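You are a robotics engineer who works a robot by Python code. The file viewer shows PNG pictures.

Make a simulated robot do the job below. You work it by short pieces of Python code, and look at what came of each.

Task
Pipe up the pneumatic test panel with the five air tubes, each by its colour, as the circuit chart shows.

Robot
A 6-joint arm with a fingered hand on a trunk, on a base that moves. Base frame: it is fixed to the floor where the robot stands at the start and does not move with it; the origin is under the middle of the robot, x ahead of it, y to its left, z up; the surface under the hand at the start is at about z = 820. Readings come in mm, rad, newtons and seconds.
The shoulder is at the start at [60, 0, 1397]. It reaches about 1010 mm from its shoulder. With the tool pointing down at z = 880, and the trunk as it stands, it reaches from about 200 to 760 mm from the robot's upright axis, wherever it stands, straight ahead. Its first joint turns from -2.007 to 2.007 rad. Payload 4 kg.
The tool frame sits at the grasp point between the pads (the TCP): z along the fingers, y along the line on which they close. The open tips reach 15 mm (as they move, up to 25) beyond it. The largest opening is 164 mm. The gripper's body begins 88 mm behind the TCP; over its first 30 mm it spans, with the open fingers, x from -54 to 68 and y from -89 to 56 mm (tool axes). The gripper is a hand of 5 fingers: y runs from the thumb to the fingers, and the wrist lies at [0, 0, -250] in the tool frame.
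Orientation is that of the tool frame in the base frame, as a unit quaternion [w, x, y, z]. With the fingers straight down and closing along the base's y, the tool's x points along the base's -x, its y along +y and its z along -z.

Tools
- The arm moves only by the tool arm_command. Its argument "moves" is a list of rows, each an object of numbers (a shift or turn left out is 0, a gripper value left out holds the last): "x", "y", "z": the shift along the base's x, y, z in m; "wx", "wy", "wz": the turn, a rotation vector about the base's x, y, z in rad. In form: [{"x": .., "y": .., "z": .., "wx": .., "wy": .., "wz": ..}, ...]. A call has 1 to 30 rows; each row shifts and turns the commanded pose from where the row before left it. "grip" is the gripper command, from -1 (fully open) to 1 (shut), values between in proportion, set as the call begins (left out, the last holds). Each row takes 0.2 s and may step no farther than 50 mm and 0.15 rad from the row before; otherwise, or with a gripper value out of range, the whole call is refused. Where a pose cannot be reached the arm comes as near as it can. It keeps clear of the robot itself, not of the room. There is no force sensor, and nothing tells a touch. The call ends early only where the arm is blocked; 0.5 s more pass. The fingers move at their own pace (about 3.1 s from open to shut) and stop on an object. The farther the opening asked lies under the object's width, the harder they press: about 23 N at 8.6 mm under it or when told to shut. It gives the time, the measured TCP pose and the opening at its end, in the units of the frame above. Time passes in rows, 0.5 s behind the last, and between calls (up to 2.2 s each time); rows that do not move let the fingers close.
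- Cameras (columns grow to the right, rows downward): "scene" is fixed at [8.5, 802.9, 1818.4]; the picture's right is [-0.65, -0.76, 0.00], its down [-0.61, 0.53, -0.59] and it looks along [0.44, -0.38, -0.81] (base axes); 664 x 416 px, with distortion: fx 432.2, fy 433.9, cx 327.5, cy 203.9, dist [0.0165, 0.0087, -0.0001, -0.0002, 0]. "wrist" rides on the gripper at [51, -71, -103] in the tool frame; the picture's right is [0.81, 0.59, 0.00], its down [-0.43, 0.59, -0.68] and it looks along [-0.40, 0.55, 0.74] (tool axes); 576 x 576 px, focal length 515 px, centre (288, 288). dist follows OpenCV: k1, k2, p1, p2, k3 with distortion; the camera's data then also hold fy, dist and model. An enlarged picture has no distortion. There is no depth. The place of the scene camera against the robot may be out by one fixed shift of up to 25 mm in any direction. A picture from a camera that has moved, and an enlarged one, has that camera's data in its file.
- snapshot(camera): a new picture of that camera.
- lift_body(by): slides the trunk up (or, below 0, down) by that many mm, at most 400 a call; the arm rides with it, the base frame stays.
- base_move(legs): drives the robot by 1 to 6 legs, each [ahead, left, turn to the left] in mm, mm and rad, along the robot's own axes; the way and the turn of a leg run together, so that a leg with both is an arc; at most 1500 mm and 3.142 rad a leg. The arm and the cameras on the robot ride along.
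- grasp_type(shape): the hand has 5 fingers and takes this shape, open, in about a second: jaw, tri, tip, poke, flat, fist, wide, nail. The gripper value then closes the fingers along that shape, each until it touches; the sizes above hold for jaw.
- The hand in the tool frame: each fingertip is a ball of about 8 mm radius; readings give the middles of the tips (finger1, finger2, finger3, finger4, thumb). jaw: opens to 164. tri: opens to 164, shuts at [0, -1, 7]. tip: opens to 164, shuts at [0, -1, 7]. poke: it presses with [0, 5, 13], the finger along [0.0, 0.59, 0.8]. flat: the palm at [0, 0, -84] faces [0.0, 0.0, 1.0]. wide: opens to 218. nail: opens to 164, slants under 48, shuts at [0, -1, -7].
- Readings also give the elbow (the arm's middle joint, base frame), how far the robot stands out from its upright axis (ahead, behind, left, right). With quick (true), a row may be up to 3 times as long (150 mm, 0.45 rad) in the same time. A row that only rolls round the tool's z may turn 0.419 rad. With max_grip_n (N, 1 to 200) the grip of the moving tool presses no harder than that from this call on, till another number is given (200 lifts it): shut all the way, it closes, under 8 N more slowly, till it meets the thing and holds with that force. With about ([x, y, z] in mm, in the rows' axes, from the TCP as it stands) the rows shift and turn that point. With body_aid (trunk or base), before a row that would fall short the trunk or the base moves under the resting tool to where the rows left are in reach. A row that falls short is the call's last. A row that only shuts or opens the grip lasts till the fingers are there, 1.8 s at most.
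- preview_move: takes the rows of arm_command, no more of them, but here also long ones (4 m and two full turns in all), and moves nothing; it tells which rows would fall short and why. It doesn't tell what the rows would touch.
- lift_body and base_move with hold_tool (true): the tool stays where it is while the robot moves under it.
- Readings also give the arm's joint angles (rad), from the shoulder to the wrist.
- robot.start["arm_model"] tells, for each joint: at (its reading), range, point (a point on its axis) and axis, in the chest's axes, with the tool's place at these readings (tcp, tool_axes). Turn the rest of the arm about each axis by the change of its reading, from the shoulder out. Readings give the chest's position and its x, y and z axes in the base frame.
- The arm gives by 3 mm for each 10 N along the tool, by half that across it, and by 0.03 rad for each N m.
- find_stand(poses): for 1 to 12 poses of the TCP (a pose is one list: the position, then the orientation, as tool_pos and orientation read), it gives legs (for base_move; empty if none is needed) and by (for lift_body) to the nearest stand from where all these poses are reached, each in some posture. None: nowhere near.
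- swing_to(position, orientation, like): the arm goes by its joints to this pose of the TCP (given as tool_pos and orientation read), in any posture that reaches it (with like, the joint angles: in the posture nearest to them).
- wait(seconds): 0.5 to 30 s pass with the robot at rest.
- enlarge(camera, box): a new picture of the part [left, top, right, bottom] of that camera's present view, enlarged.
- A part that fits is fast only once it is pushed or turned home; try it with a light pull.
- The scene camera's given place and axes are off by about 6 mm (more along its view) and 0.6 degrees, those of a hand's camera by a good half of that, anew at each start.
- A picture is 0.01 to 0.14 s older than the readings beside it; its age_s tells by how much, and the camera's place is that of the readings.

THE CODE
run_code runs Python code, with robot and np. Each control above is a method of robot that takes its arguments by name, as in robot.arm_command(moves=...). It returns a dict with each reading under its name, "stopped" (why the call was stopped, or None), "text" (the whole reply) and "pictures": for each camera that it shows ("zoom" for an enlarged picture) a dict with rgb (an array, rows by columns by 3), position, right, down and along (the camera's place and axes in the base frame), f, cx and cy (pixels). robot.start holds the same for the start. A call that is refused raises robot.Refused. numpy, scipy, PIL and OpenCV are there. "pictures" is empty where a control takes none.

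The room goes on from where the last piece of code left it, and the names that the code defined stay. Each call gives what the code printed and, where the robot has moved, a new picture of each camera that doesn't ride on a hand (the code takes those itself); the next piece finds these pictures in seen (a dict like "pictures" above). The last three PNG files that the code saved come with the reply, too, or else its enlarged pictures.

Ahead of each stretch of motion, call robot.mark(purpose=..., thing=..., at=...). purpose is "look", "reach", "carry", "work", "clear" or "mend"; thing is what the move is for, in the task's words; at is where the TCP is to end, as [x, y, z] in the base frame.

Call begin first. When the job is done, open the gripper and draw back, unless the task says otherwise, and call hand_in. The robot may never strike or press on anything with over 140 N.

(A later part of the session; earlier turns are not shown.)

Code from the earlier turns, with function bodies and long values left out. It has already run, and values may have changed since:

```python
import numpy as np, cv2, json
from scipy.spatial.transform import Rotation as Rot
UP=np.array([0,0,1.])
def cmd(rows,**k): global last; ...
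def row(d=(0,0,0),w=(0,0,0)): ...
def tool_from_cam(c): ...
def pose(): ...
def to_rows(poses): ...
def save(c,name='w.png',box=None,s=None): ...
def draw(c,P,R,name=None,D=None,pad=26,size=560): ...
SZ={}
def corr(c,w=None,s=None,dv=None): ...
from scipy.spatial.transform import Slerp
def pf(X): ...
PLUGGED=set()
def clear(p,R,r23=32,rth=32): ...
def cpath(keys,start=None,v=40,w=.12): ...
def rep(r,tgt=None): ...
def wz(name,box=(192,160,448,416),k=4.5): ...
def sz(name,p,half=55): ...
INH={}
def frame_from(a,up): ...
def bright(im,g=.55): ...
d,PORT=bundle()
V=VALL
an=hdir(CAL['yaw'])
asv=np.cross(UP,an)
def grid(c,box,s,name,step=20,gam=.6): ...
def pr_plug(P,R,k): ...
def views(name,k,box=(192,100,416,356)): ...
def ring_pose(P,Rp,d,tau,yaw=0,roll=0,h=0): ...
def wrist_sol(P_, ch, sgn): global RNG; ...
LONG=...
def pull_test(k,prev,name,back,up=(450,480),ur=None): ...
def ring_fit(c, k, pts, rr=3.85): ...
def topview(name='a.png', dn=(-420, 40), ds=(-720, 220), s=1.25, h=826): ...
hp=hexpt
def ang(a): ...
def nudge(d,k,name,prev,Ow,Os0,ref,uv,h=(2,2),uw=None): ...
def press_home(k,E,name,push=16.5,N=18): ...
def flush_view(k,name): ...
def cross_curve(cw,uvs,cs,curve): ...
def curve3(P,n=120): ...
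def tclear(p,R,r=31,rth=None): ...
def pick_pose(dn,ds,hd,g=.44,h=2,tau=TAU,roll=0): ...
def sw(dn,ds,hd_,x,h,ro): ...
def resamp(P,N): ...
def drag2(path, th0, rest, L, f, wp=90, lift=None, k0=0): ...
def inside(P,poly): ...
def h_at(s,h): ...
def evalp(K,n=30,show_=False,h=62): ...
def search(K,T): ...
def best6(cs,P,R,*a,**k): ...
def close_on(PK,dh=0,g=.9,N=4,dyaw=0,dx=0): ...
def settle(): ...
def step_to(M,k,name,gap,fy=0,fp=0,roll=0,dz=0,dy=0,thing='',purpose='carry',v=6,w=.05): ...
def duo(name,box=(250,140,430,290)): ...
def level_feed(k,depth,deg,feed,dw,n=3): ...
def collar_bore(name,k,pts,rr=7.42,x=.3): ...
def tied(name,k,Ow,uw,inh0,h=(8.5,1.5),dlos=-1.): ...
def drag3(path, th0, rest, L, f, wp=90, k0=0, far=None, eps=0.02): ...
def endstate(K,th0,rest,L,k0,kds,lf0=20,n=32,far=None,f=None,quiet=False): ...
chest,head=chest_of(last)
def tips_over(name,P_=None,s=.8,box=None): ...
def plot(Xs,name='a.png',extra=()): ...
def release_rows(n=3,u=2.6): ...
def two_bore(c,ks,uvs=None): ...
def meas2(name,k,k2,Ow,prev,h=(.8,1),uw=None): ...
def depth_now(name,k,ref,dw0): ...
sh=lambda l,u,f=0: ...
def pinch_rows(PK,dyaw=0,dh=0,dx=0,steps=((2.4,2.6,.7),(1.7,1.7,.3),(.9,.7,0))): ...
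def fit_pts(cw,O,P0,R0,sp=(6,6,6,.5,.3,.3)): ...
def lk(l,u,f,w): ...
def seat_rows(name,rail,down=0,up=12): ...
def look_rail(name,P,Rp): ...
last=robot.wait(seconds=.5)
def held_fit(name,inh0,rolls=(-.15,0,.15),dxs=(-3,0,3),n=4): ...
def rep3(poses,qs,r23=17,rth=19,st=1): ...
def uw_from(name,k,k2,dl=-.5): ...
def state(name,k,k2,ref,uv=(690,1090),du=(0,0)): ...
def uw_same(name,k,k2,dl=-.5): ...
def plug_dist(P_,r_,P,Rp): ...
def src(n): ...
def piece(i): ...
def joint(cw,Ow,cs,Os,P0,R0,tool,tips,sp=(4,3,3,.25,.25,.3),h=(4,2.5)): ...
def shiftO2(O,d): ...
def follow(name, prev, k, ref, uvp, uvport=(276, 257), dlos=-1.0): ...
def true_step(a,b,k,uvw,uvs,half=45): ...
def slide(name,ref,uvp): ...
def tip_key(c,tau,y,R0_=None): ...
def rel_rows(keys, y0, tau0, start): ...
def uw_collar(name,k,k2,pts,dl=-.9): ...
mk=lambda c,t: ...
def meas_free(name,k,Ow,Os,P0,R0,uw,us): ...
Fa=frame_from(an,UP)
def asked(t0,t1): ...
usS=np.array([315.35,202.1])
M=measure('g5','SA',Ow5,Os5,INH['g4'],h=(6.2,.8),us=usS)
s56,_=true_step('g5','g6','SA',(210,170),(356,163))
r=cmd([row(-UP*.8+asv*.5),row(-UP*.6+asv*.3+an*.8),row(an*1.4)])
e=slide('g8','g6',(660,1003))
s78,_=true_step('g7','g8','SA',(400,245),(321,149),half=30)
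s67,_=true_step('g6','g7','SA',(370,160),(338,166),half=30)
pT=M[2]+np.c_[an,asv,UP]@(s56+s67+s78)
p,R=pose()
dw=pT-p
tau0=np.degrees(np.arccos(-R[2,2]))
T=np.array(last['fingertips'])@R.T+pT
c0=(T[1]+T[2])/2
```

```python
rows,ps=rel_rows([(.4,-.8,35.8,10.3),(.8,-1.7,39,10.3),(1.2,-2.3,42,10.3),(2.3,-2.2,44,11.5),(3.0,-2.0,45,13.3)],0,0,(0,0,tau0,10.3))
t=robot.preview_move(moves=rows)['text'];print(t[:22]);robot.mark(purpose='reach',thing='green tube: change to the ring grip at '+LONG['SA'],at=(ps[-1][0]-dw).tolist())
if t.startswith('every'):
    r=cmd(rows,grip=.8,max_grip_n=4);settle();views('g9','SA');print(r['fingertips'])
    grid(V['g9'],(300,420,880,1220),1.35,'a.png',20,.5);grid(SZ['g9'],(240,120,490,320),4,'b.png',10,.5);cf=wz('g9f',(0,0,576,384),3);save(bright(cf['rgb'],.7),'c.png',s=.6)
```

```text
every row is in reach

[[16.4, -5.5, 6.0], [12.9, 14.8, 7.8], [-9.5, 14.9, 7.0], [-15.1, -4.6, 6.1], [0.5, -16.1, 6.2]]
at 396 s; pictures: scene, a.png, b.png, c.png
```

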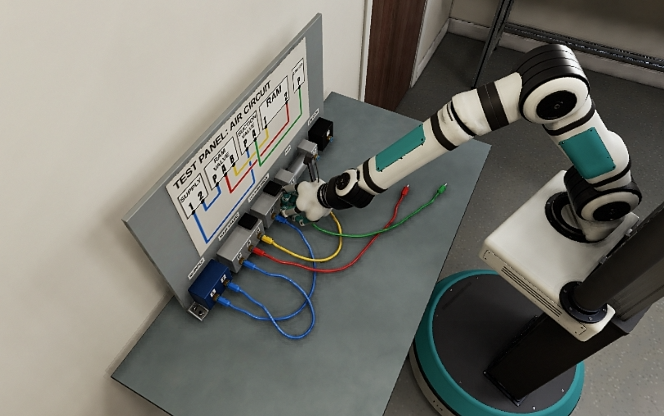

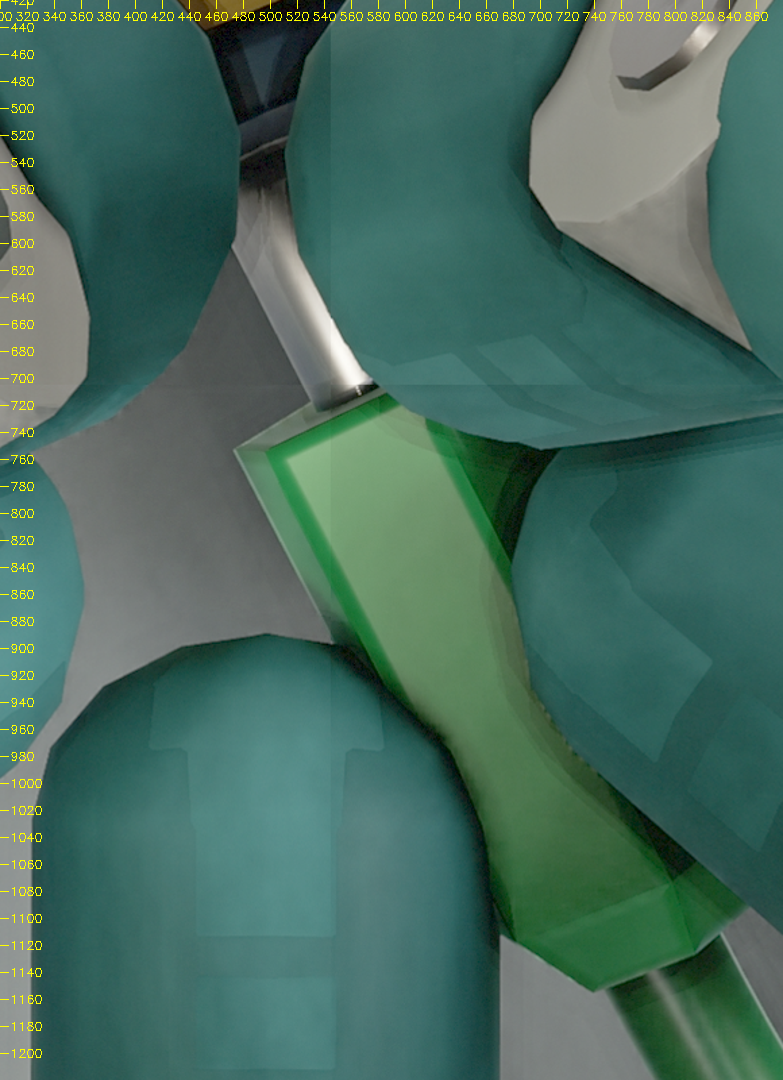

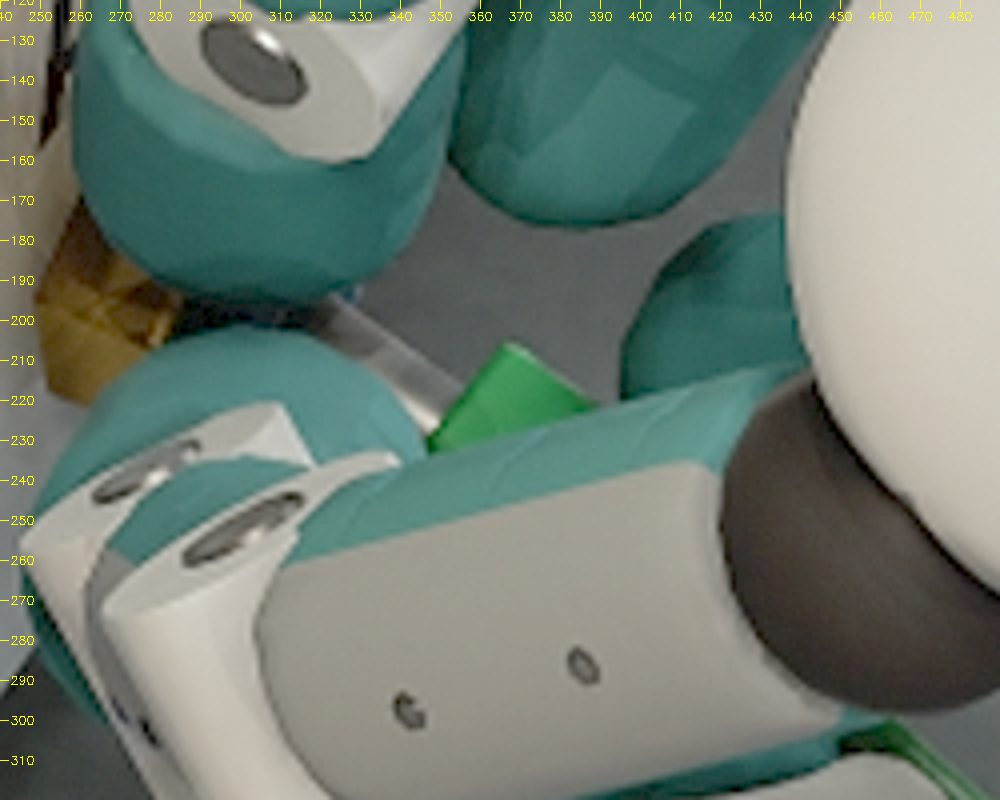

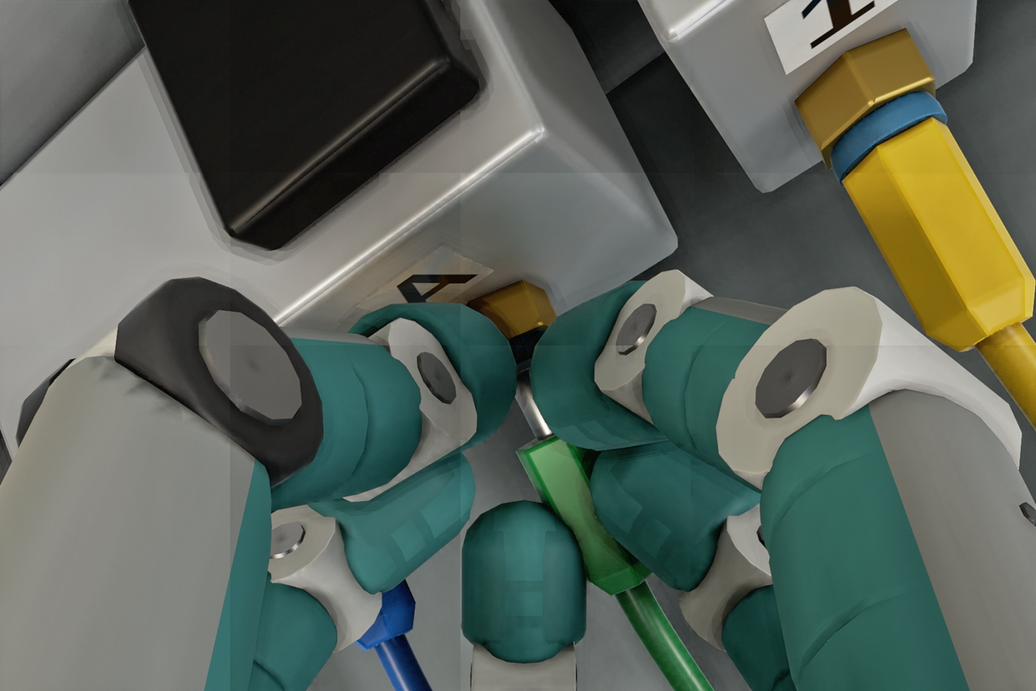

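```python
grid(V['g9f'],(1360,120,1620,340),4,'b.png',10,.6)
uw=uw_collar('g9','SA','R1',np.array([(840,178),(850,162),(870,144),(900,127),(925,118),(943,117)])/.6);print(uw)
Ow=[('p',hp(0,0),(473,753),1.5),('p',hp(0,60),(498,752),2),('p',hp(-24,60),(680,1117),2),('p',hp(-28,60,5),(740,1154),1.5),('p',hp(-28,120,5),(815,1124),2),('p',hp(-24,120),(798,1072),2.5),('l',(hp(-24,0),hp(0,0)),[(548,897)],1.5),('l',(hp(-24,120),hp(0,120)),[(630,735),(676,835)],2.5),('l',(hp(0,60),hp(0,120)),[(585,711)],1.5),('s',-1,[(473,602),(532,718)],1.2)]
Os=[('s',1,[(327,195),(355,217)],.7),('p',hp(0,120),(367,205.7),1.5),('p',hp(0,60),(346,229.5),1.5),('l',(hp(-24,120),hp(0,120)),[(389,222)],1.2)]
M=meas_free('g9','SA',Ow,Os,PORT['SA']-an*10-UP*3,frame_from(an*.97+UP*.25,UP),uw,usS);P,Rp,p,R,dw=M;F=frame_from(Rp[:,0],UP);print(((V['g9']['tips']@R.T+p-P)@F).round(1),pf(PORT['S1']+dw).round(1))
```

```text
ring res [2.7 1.1 2.8 0.5 2.  0.1]
[501.13 542.68]
bore px [501.1 542.7] offset [0.1 0.2 0.1]
res [ 0.  -0.8 -0.6  0.5  1.6 -0.2 -0.7  0.  -0.4  0.5 -0.2 -0.2  0.2  0.6 -0.9 -0.2 -0.1 -0.1  1.3 -1.1 -0.2  0.2  1.  -0.3 -0.1  0.   0.2 -0.1  0.  -0.1 -0.2
  0.1  0.2 -0.2] sd [0.09 0.05 0.13 0.01 0.01 0.   0.52] dlos -0.83
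tip rel port (in,left,up) [ 3.2 -0.   0.4] yaw(left+),pitch(down+),roll [ -4.2 -16.8   1.2]
[[  4.2 -15.3  17.6]
 [-13.1 -12.9   6.5]
 [-15.2   9.4   7.5]
 [  1.1  16.1  17.6]
 [ 12.4   1.2  22.8]] [[-0.1 -0.1  0.9]]
at 396 s; pictures: b.png, a.png
```

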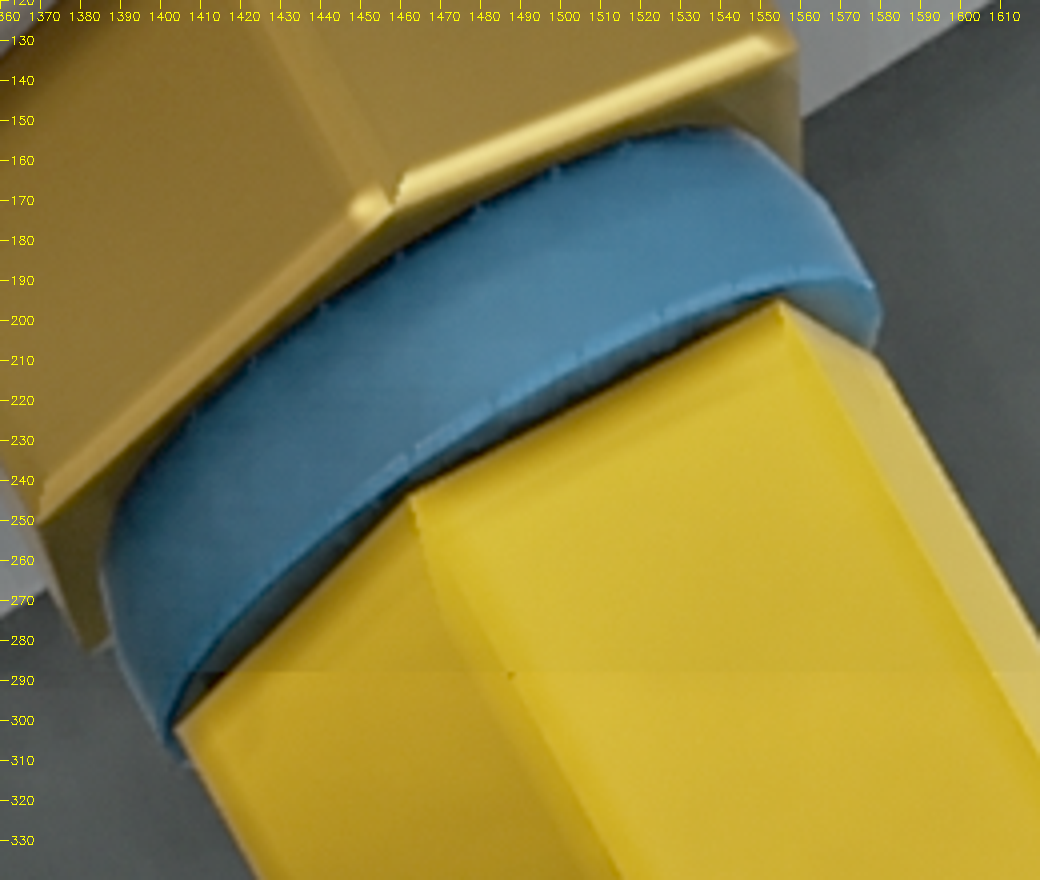

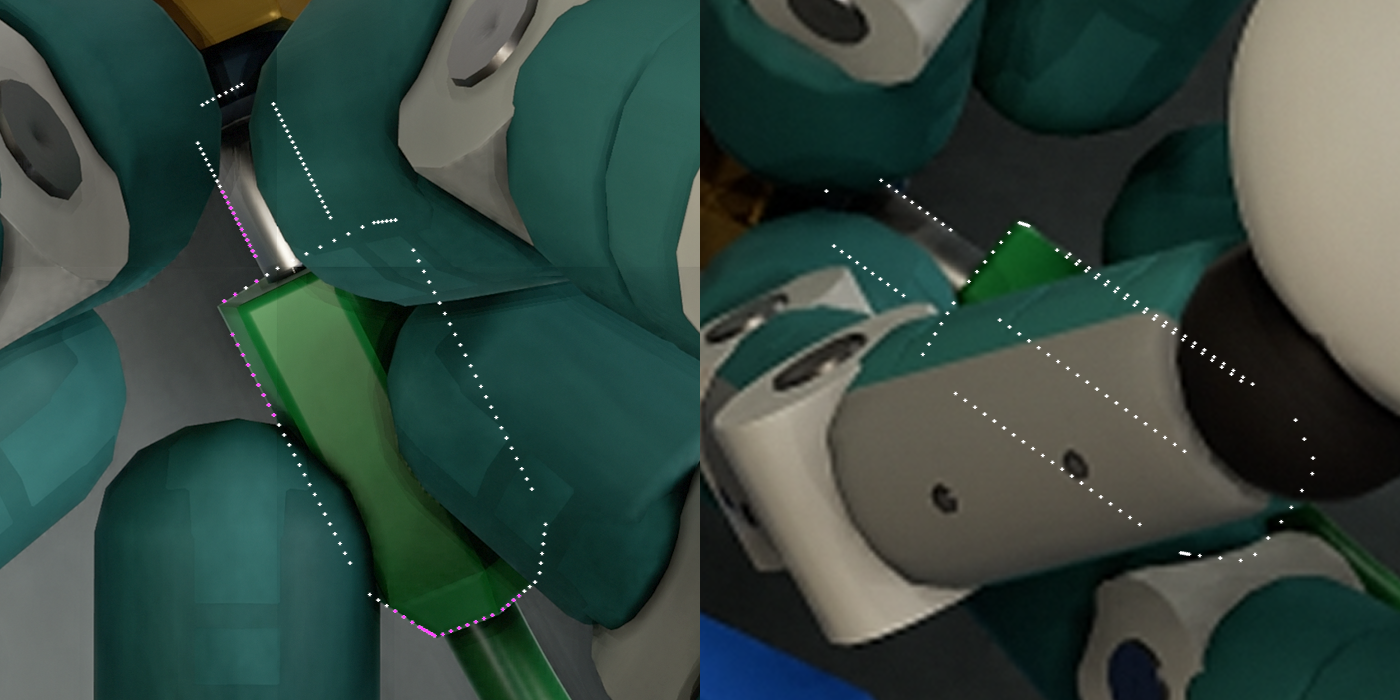

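```python
g=ring_pose(P,Rp,20.5,53,yaw=0,roll=0,h=3.0);S=Slerp([0,1],Rot.from_matrix([R,g[1]]));c0=p+R@[0,0,7];d0=an*.9-asv*1.5+UP*.6;c1=c0+d0
keys=[mk(c1+UP*4+an*.5,.1),mk(c1+UP*7.5-an*1.5,.3),mk(c1+UP*6.5-an*8,.5),mk(c1-an*14+UP*3,.7)]
ps=cpath(keys,start=(p+d0,R),v=6,w=.06);rr=24.4
for P_ in ps: print((pf(P_[0]+P_[1]@[0,0,7])-pf(PORT['SA'])).round(0),{k_:float(v_) for k_,v_ in plug_dist(P_,rr,P,Rp).items()},clear(*P_,rr,rr),tclear(*P_,rr)[:3])
rows=[row(d0*.3),row(d0*.4),row(d0*.3)]+to_rows(ps);t=robot.preview_move(moves=rows)['text'];print(t[:22])
if t.startswith('every'):
    robot.mark(purpose='reach',thing='green tube: change to the ring grip at '+LONG['SA'],at=(ps[-1][0]-dw).tolist())
    r=cmd(rows,grip=.6,max_grip_n=4);settle();c,z=views('g10','SA');print(r['fingertips']);grid(c,(200,200,900,1100),1.25,'a.png',20,.6);grid(z,(260,140,510,340),4,'b.png',10,.55)
```

```text
[[-14.   1.  11.]] {'f2': 1.1, 'f3': -2.0, 'th': 20.0, 'f1': 15.1, 'f4': 14.4} (np.float64(1.5), 'th', 'box3') (np.float64(11.3), 'f3', 'b1')
[[-14.   1.  12.]] {'f2': 1.6, 'f3': -1.2, 'th': 21.9, 'f1': 16.4, 'f4': 15.7} (np.float64(1.2), 'th', 'box3') (np.float64(11.6), 'f3', 'b1')
[[-14.   1.  16.]] {'f2': 3.2, 'f3': 0.7, 'th': 25.2, 'f1': 19.1, 'f4': 18.4} (np.float64(1.8), 'th', 'box3') (np.float64(12.7), 'f3', 'b1')
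[[-19.   1.  18.]] {'f2': 4.7, 'f3': 2.1, 'th': 25.4, 'f1': 20.3, 'f4': 19.8} (np.float64(6.8), 'th', 'box3') (np.float64(13.7), 'f3', 'b1')
[[-24.   1.  17.]] {'f2': 4.9, 'f3': 1.8, 'th': 23.4, 'f1': 20.3, 'f4': 19.8} (np.float64(12.3), 'th', 'box3') (np.float64(14.2), 'f3', 'b1')
[[-27.   1.  15.]] {'f2': 8.6, 'f3': 5.1, 'th': 21.5, 'f1': 19.9, 'f4': 19.0} (np.float64(11.6), 'f4', 'SP') (np.float64(14.2), 'f3', 'b1')
[[-28.   1.  14.]] {'f2': 8.3, 'f3': 4.5, 'th': 20.5, 'f1': 19.5, 'f4': 18.5} (np.float64(10.8), 'f4', 'SP') (np.float64(14.2), 'f3', 'b1')
every row is in reach

[[22.7, -6.3, 6.1], [13.8, 20.1, 7.0], [-14.2, 19.8, 7.0], [-23.9, -7.1, 5.8], [-0.6, -23.5, 6.9]]
at 398 s; pictures: scene, a.png, b.png
```

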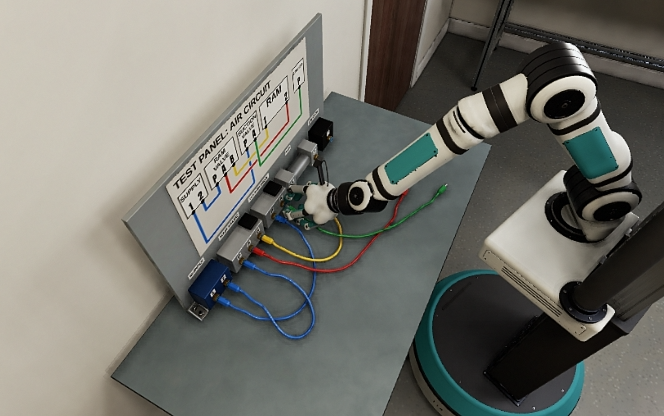

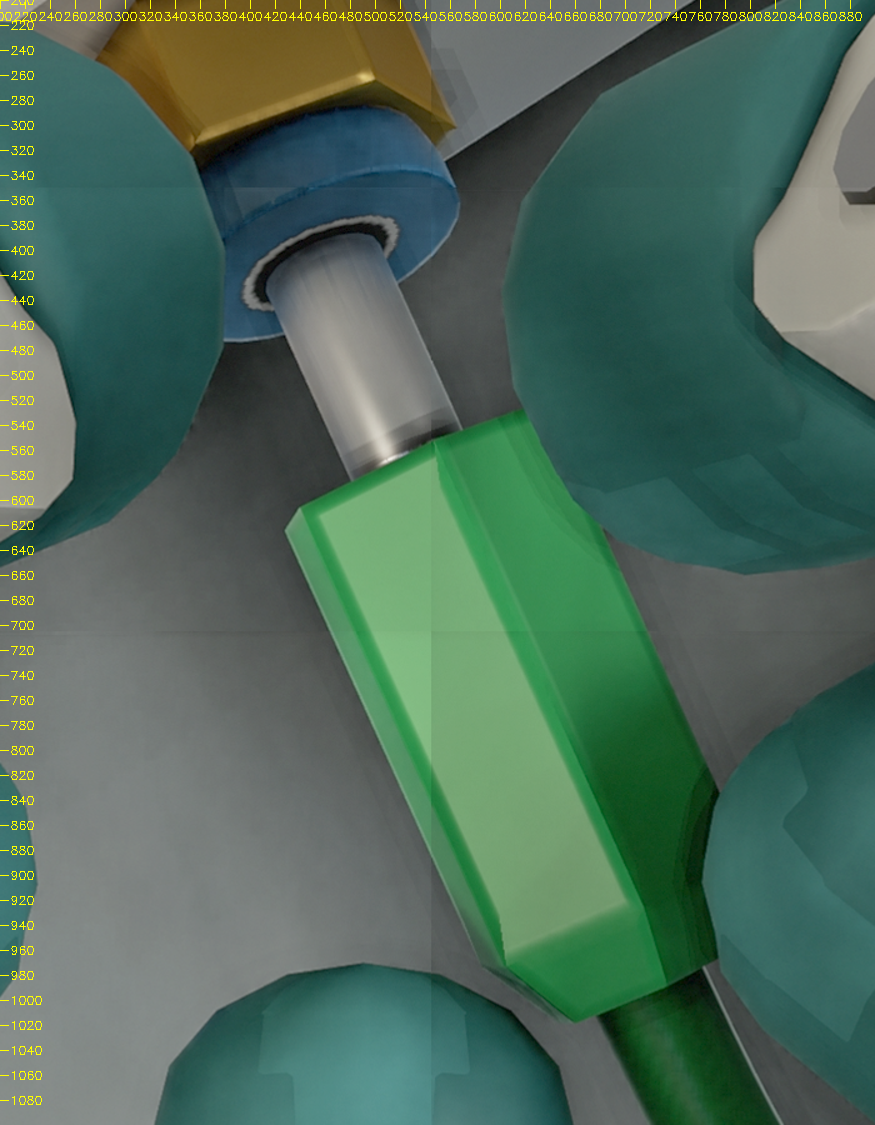

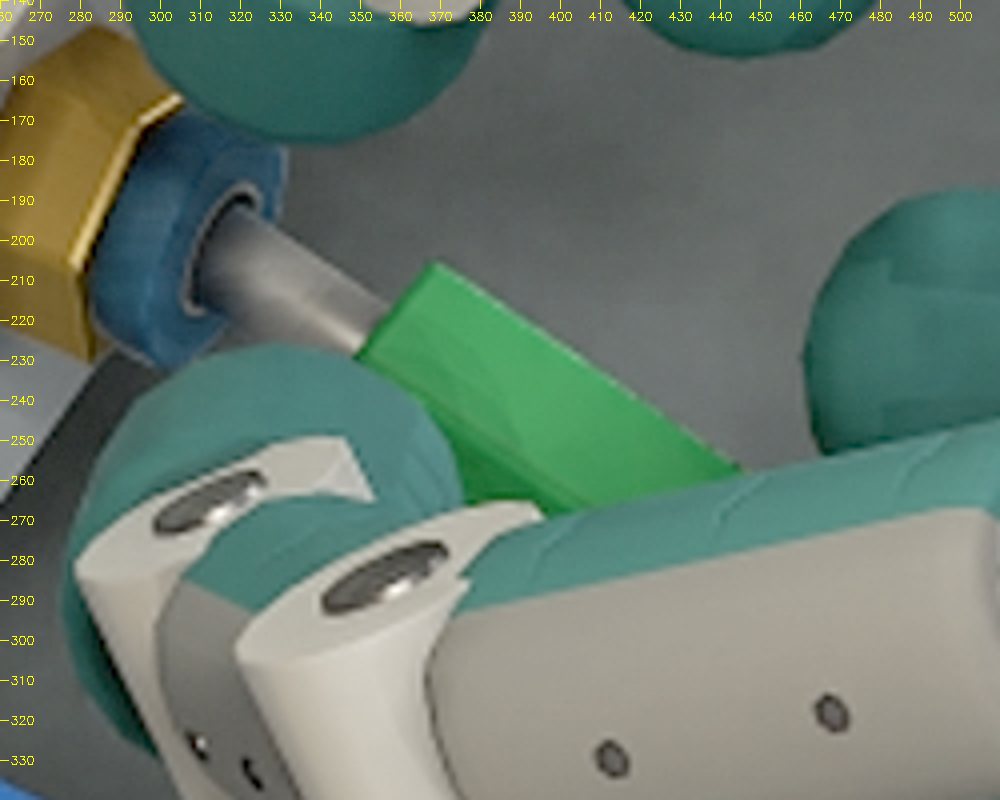

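```python
uw=ring_fit(V['g10'],'SA',[(398,438),(410,414),(440,392),(472,378),(504,375),(516,386)]);print(uw)
Ow=[('p',hp(0,0),(429,624),1.5),('p',hp(0,60),(441,607),1.5),('p',hp(0,120),(549,551),1.5),('l',(hp(0,120),hp(0,180)),[(618,528)],1.5),('p',hp(-24,60),(606,970),2.5),('p',hp(-28,60,5),(662,1018),1.5),('p',hp(-28,120,5),(734,987),2),('p',hp(-24,120),(712,924),3),('l',(hp(-24,180),hp(0,180)),[(688,632),(774,832)],1.5),('s',-1,[(416,436),(482,582)],1.5),('s',1,[(508,404),(569,542)],1.5)]
Os=[('p',hp(0,120),(369,205.7),1.2),('p',hp(0,60),(349.5,229),1.2),('l',(hp(-24,120),hp(0,120)),[(446,258)],1.),('l',(hp(-24,60),hp(0,60)),[(404,267)],1),('s',1,[(325,194.5),(357,216)],.7),('s',-1,[(316,219),(328,226)],.7)]
M=meas_free('g10','SA',Ow,Os,P,Rp,uw,usS);P,Rp,p,R,dw=M;F=frame_from(Rp[:,0],UP);print(((V['g10']['tips']@R.T+p-P)@F).round(1),pf(PORT['S1']+dw).round(1))
cf=wz('g10f',(0,192,576,576),2);save(bright(cf['rgb'],.65),'b.png',s=1)
g=ring_pose(P,Rp,20.5,54,yaw=-1,roll=0,h=3.0);S=Slerp([0,1],Rot.from_matrix([R,g[1]]));c0=p+R@[0,0,7];cg=g[0]+g[1]@[0,0,7]
ps=cpath([mk(cg+UP*12-an*2.5,.55),mk(cg+UP*5-an*1.5,.8),g],start=(p,R),v=6,w=.06);rr=24.4
for P_ in ps: print((pf(P_[0]+P_[1]@[0,0,7])-pf(PORT['SA'])).round(0),{k_:float(v_) for k_,v_ in plug_dist(P_,rr,P,Rp).items()},clear(*P_,rr,rr),tclear(*P_,rr)[:3],wrist_sol(P_,chest,-1)[4:].round(2))
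```

```text
ring res [1.7 1.5 1.2 0.8 2.2 0.2]
[457.8  412.17]
bore px [457.8 412.2] offset [0.4 0.1 0.2]
res [ 0.2 -0.1  0.4 -0.5 -0.3  1.3  0.2 -0.1  0.6 -0.4 -0.7 -0.1  0.2  1.1  0.6  1.2 -0.7  0.1  0.4 -0.5 -0.9 -0.7 -0.8 -0.4 -1.   0.3 -1.  -1.4 -0.7  0.9  2.4
 -0.1 -0.   0.2  0.   0.1 -0.  -0.5 -0.1  0.2] sd [0.07 0.04 0.09 0.01 0.01 0.   0.39] dlos -1.5
tip rel port (in,left,up) [ 2.7 -0.2  0.4] yaw(left+),pitch(down+),roll [ -4.4 -14.5   1.5]
[[ -5.8 -24.1  24.9]
 [-27.2 -16.3   8.8]
 [-29.   11.6   9.7]
 [ -8.8  22.4  26.9]
 [  6.8   0.   35.1]] [[-0.2 -0.4  1.5]]
[[-27.   1.  14.]] {'f2': 7.6, 'f3': 3.8, 'th': 20.8, 'f1': 19.2, 'f4': 18.3} (np.float64(11.7), 'f4', 'SP') (np.float64(14.3), 'f3', 'b1') [ 1.18 -0.4   2.32]
[[-29.   1.  13.]] {'f2': 6.9, 'f3': 3.6, 'th': 19.8, 'f1': 18.5, 'f4': 18.1} (np.float64(10.6), 'f4', 'SP') (np.float64(13.9), 'f3', 'b1') [ 1.17 -0.41  2.34]
[[-31.   2.  11.]] {'f2': 5.4, 'f3': 3.1, 'th': 17.7, 'f1': 16.8, 'f4': 17.2} (np.float64(8.2), 'f4', 'SP') (np.float64(12.2), 'f2', 'y') [ 1.14 -0.43  2.38]
[[-33.   2.   6.]] {'f2': 3.8, 'f3': 2.0, 'th': 13.4, 'f1': 13.7, 'f4': 14.4} (np.float64(4.5), 'f4', 'SP') (np.float64(9.0), 'f2', 'y') [ 1.09 -0.46  2.43]
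[[-32.   2.   0.]] {'f2': 4.2, 'f3': 2.4, 'th': 8.2, 'f1': 10.7, 'f4': 11.3} (np.float64(1.2), 'f4', 'SP') (np.float64(5.9), 'f4', 'b1') [ 1.06 -0.48  2.47]
[[-31.   2.  -3.]] {'f2': 5.5, 'f3': 4.0, 'th': 4.6, 'f1': 9.0, 'f4': 9.7} (np.float64(-1.1), 'f4', 'SP') (np.float64(3.6), 'f4', 'b1') [ 1.04 -0.5   2.49]
[[-30.   2.  -5.]] {'f2': 6.5, 'f3': 5.1, 'th': 2.8, 'f1': 8.4, 'f4': 9.1} (np.float64(-2.2), 'f4', 'SP') (np.float64(2.4), 'f4', 'b1') [ 1.03 -0.5   2.5 ]
at 398 s; pictures: a.png, b.png
```

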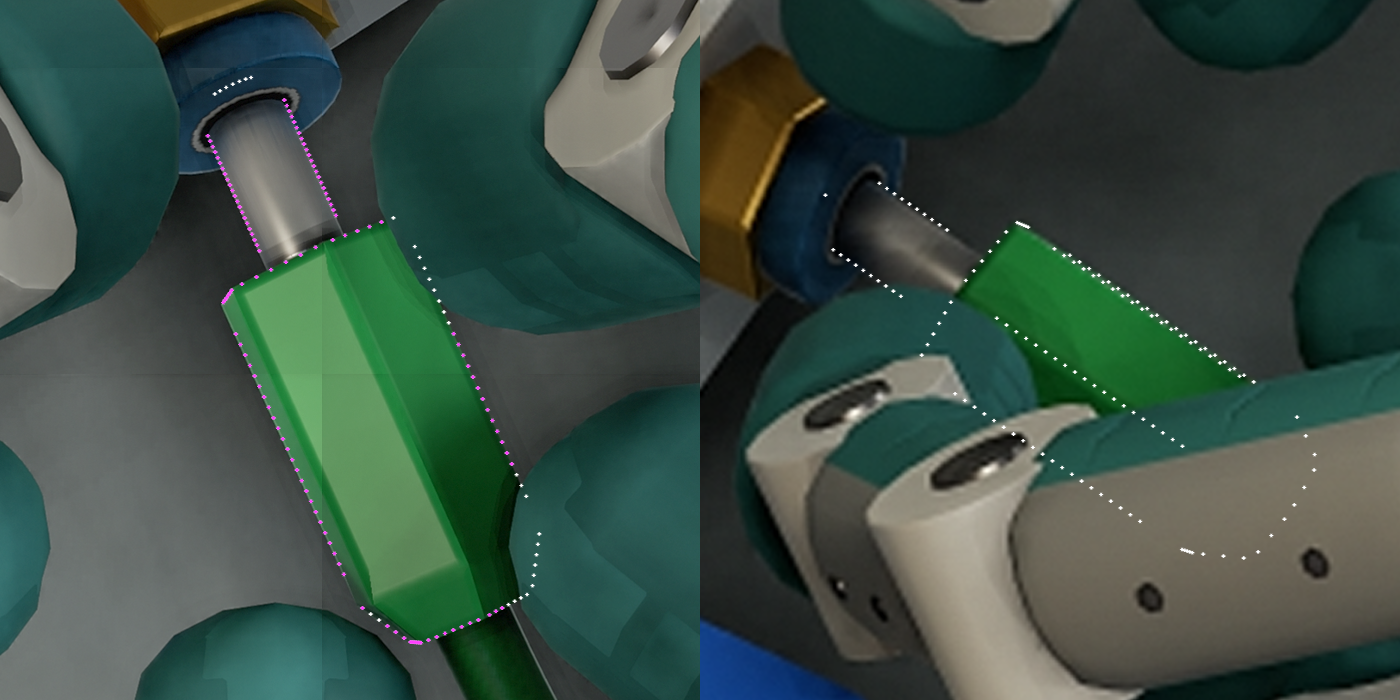

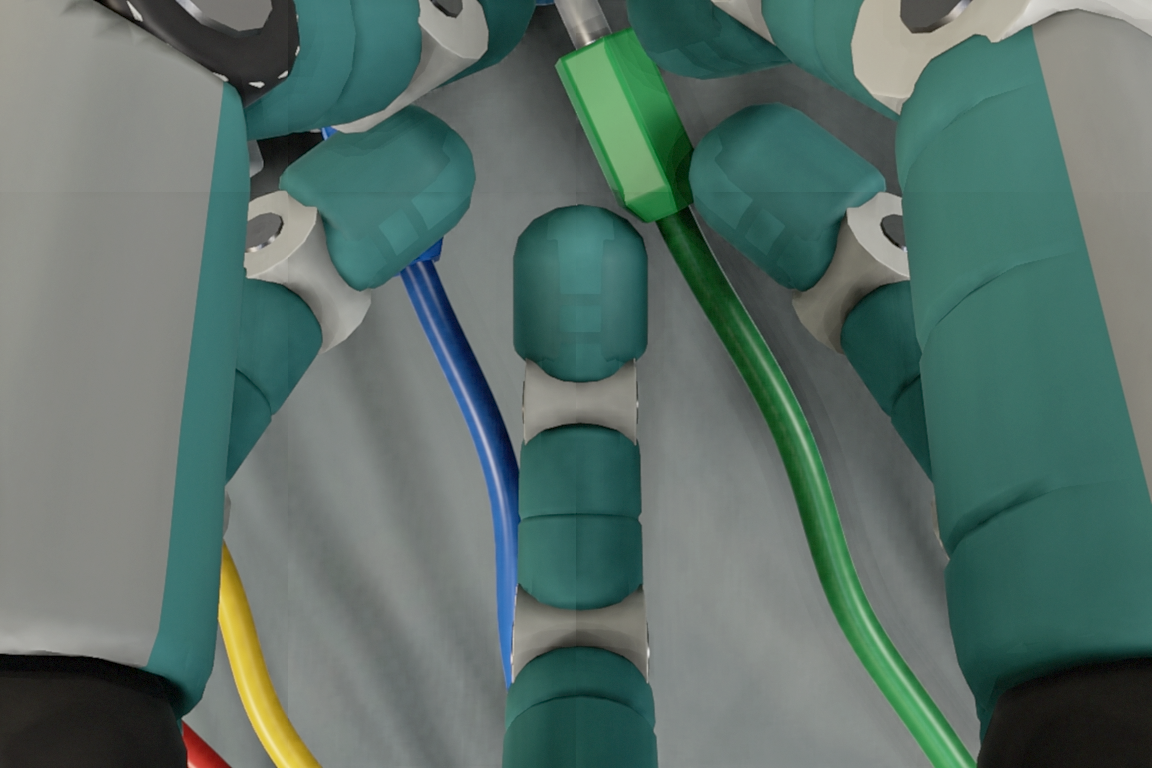

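```python
g=ring_pose(P,Rp,20.5,55,yaw=-2,roll=0,h=3.3);S=Slerp([0,1],Rot.from_matrix([R,g[1]]));cg=g[0]+g[1]@[0,0,7]
ps=cpath([mk(cg+UP*12-an*2.5+asv*.5,.55),mk(cg+UP*5-an*1.5+asv*.5,.8),g],start=(p,R),v=6,w=.06);t=robot.preview_move(moves=to_rows(ps))['text'];print(t[:22])
robot.mark(purpose='reach',thing='green tube: ring grip on its plug in '+LONG['SA'],at=(g[0]-dw).tolist())
r=cmd(to_rows(ps));rep(r,(g[0]-dw,g[1]));settle();c=wz('g11',(176,100,420,404),4.5);cw=corr(c);p,R=tool_from_cam(c);o=best6([cw],P-dw,Rp,n=12,sp=(1.5,1.5,1,.03,.02,.02))
e=Fa.T@(p+R@[0,0,7]-(o[1]-o[2][:,0]*20.5));print(round(o[0]),'centre rel. plug point',e.round(1),end=' ');pr_plug(o[1],o[2],'SA');print('ring centre',(pf(p+R@[0,0,7])-pf(PORT['SA'])).round(1),(pf(np.array(r['tool_pos'])+R@[0,0,7])-pf(PORT['SA'])).round(1));save(draw(cw,o[1],o[2],size=800,pad=32),'a.png');z=sz('g11',PORT['SA']-an*6,28);save(bright(z['rgb'],.7),'b.png',s=1.3)
```

```text
every row is in reach

t 399.8 stop None tcp [686.08 193.21 872.9 ] cam-tcp [685.5  192.47 874.39] w 32.8 q [-0.908, 0.607, 0.0, 1.948, 1.031, -0.534, 2.524]
 tips [13.8, 20.1, 7.0] [-14.2, 19.8, 7.0] [-0.1, -23.5, 6.4]
 err [ 0.27 -0.17  0.23] rot(mrad) [-2.83  3.54  2.05]
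58 centre rel. plug point [0.1 0.7 2.6] tip rel port (in,left,up) [ 2.8 -0.4  1.1] yaw(left+),pitch(down+),roll [ -4.1 -16.7   2. ]
ring centre [[-29.6   2.6  -6.1]] [[-29.1   3.3  -7.5]]
at 400 s; pictures: scene, a.png, b.png
```

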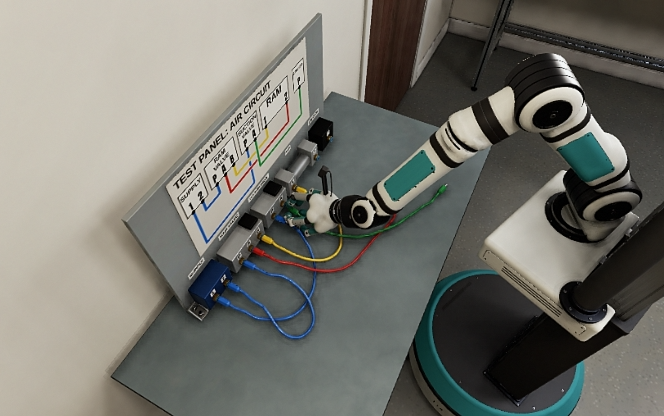

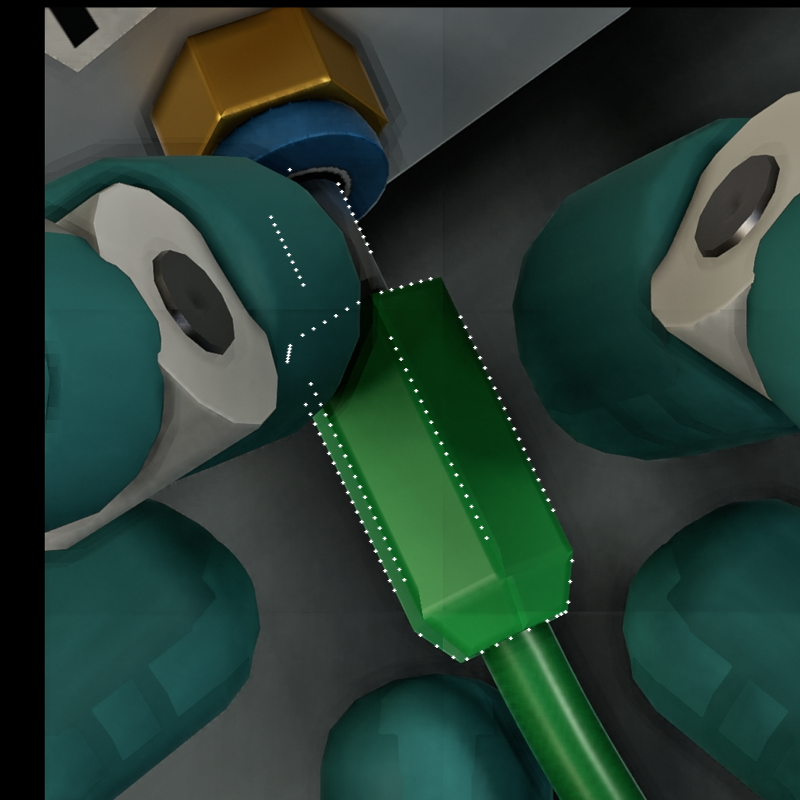

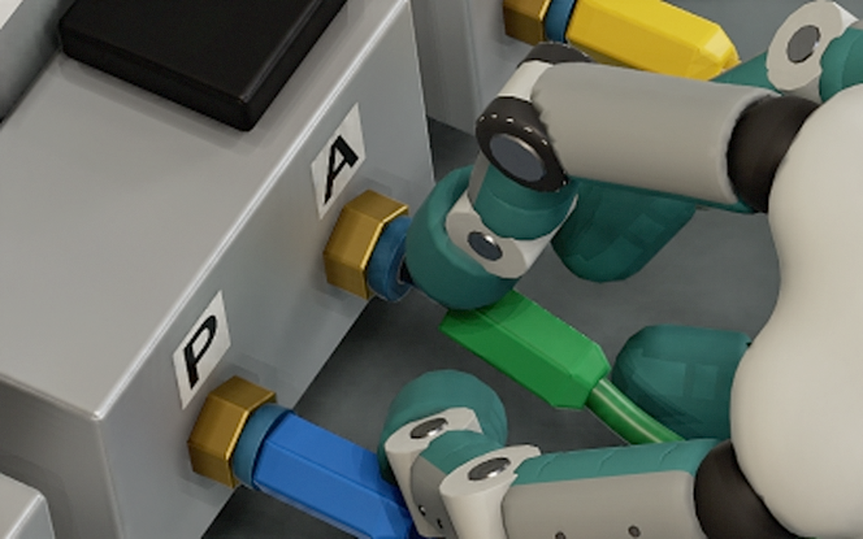

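```python
def close_square(k,cor,pitch,yaw,sched=((.1,0,0),(.27,.2,0),(.3,.5,0),(.23,.8,.25),(.1,1.3,.35),(0,2.5,.3),(0,2.5,.1))):
    p,R=pose();piv=PORT[k];rv=asv*np.radians(pitch)+UP*np.radians(yaw);ps=[(p,R)];a=b=c_=0
    for da,db,dc in sched:
        a+=da;b+=db;c_+=dc;D=Rot.from_rotvec(rv*c_).as_matrix();ps.append((piv+D@(p-piv)+cor*a+an*b,D@R))
    t=robot.preview_move(moves=to_rows(ps))['text']
    if not t.startswith('every'): print(t);return
    robot.mark(purpose='work',thing='press the tube home in '+LONG[k],at=(ps[-1][0]+an*3).tolist())
    r=cmd(to_rows(ps),grip=1,max_grip_n=18);settle();q,R2=pose();print(r['fingertips'],'asked',(pf(ps[-1][0])-pf(p)).round(1),'moved',(pf(q)-pf(p)).round(1),'ring centre',(pf(q+R2@[0,0,7])-pf(PORT[k])).round(1));return ps[-1]
CMD=close_square('SA',-asv*1.8+UP*6.0,4,2);flush_view('SA','g12')
```

```text
[[10.5, -4.2, 6.3], [10.5, 10.2, 6.4], [-8.4, 10.6, 5.4], [-9.4, -3.3, 5.8], [0.0, -10.1, 3.1]] asked [[ 7.7 -3.   8.5]] moved [[ 6.1 -3.2  7.1]] ring centre [[-23.8  -0.4   0.6]]
at 402 s; pictures: scene, a.png
```

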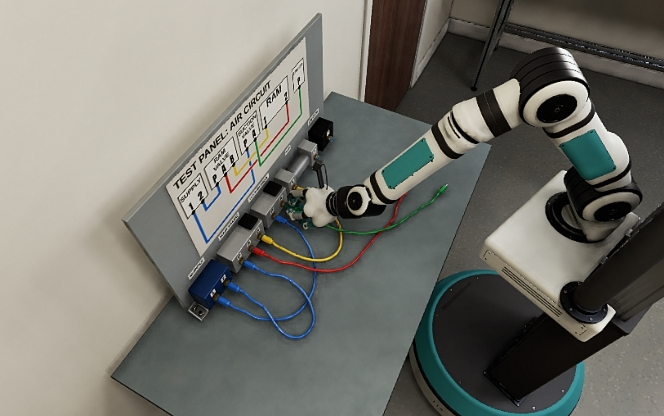

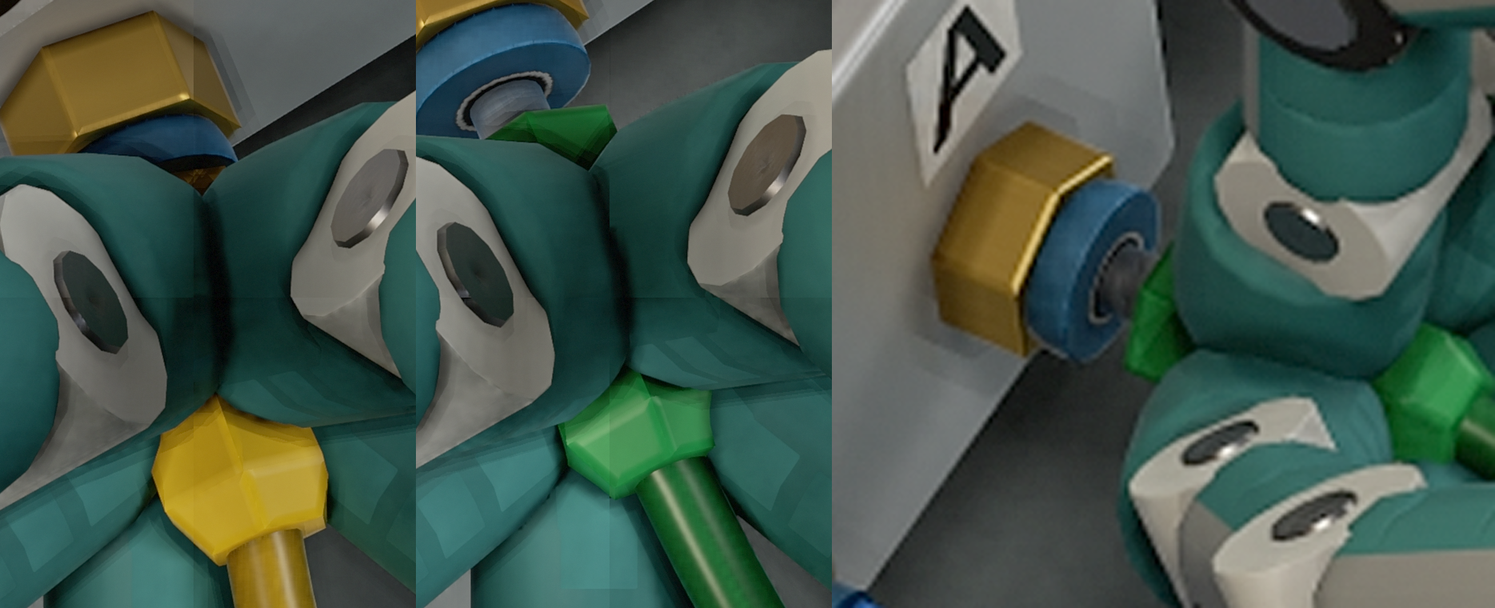

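```python
p,R=pose();t0=np.array(last['tool_pos']);r=cmd([row(an*2.3)]*5);settle();print(r['fingertips'],'moved',(pf(pose()[0])-pf(p)).round(1),(pf(np.array(r['tool_pos']))-pf(t0)).round(1));flush_view('SA','g13')
```

```text
[[10.5, -4.2, 6.3], [9.7, 10.9, 5.2], [-8.4, 10.6, 5.4], [-9.4, -3.3, 5.8], [-0.2, -9.6, 2.2]] moved [[ 5.5 -0.8  0.6]] [[ 6.  -0.9  0.7]]
at 403 s; pictures: scene, a.png
```

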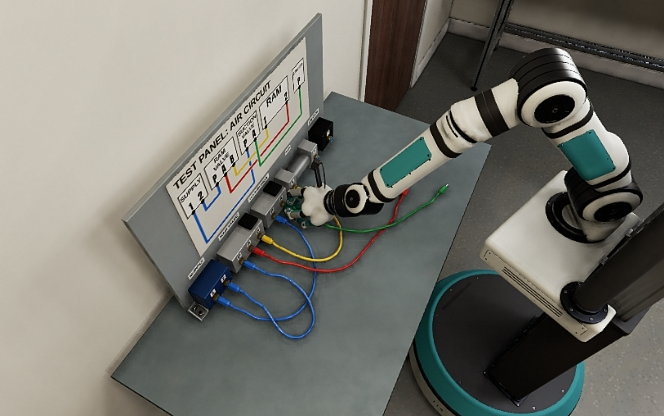

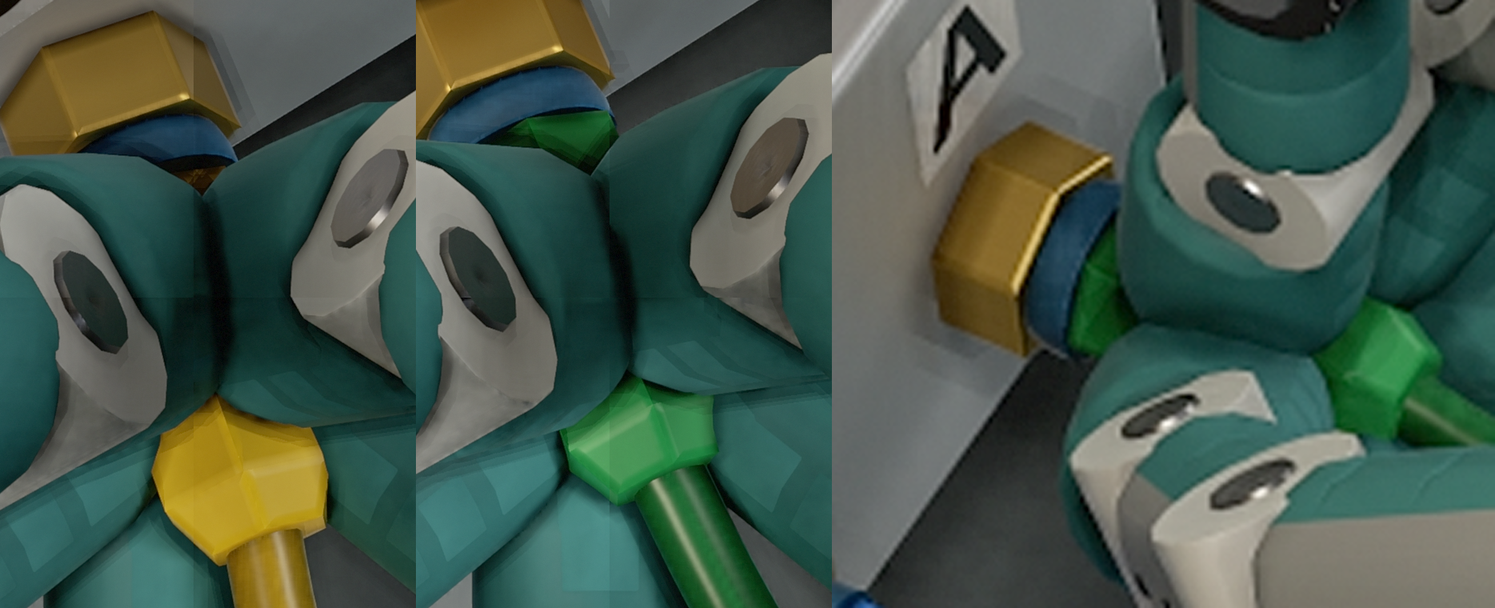

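```python
pull_test('SA','g13','g14',11.8,(400,480),(560,990));settle();PLUGGED.add('SA');topview('b.png')
```

```text
moved [-0.6  0.5 -1.1] of -11.8
port px [-5 -9] 1.0 plug px [-10 -16] 0.99
at 405 s; pictures: scene, a.png, b.png
```

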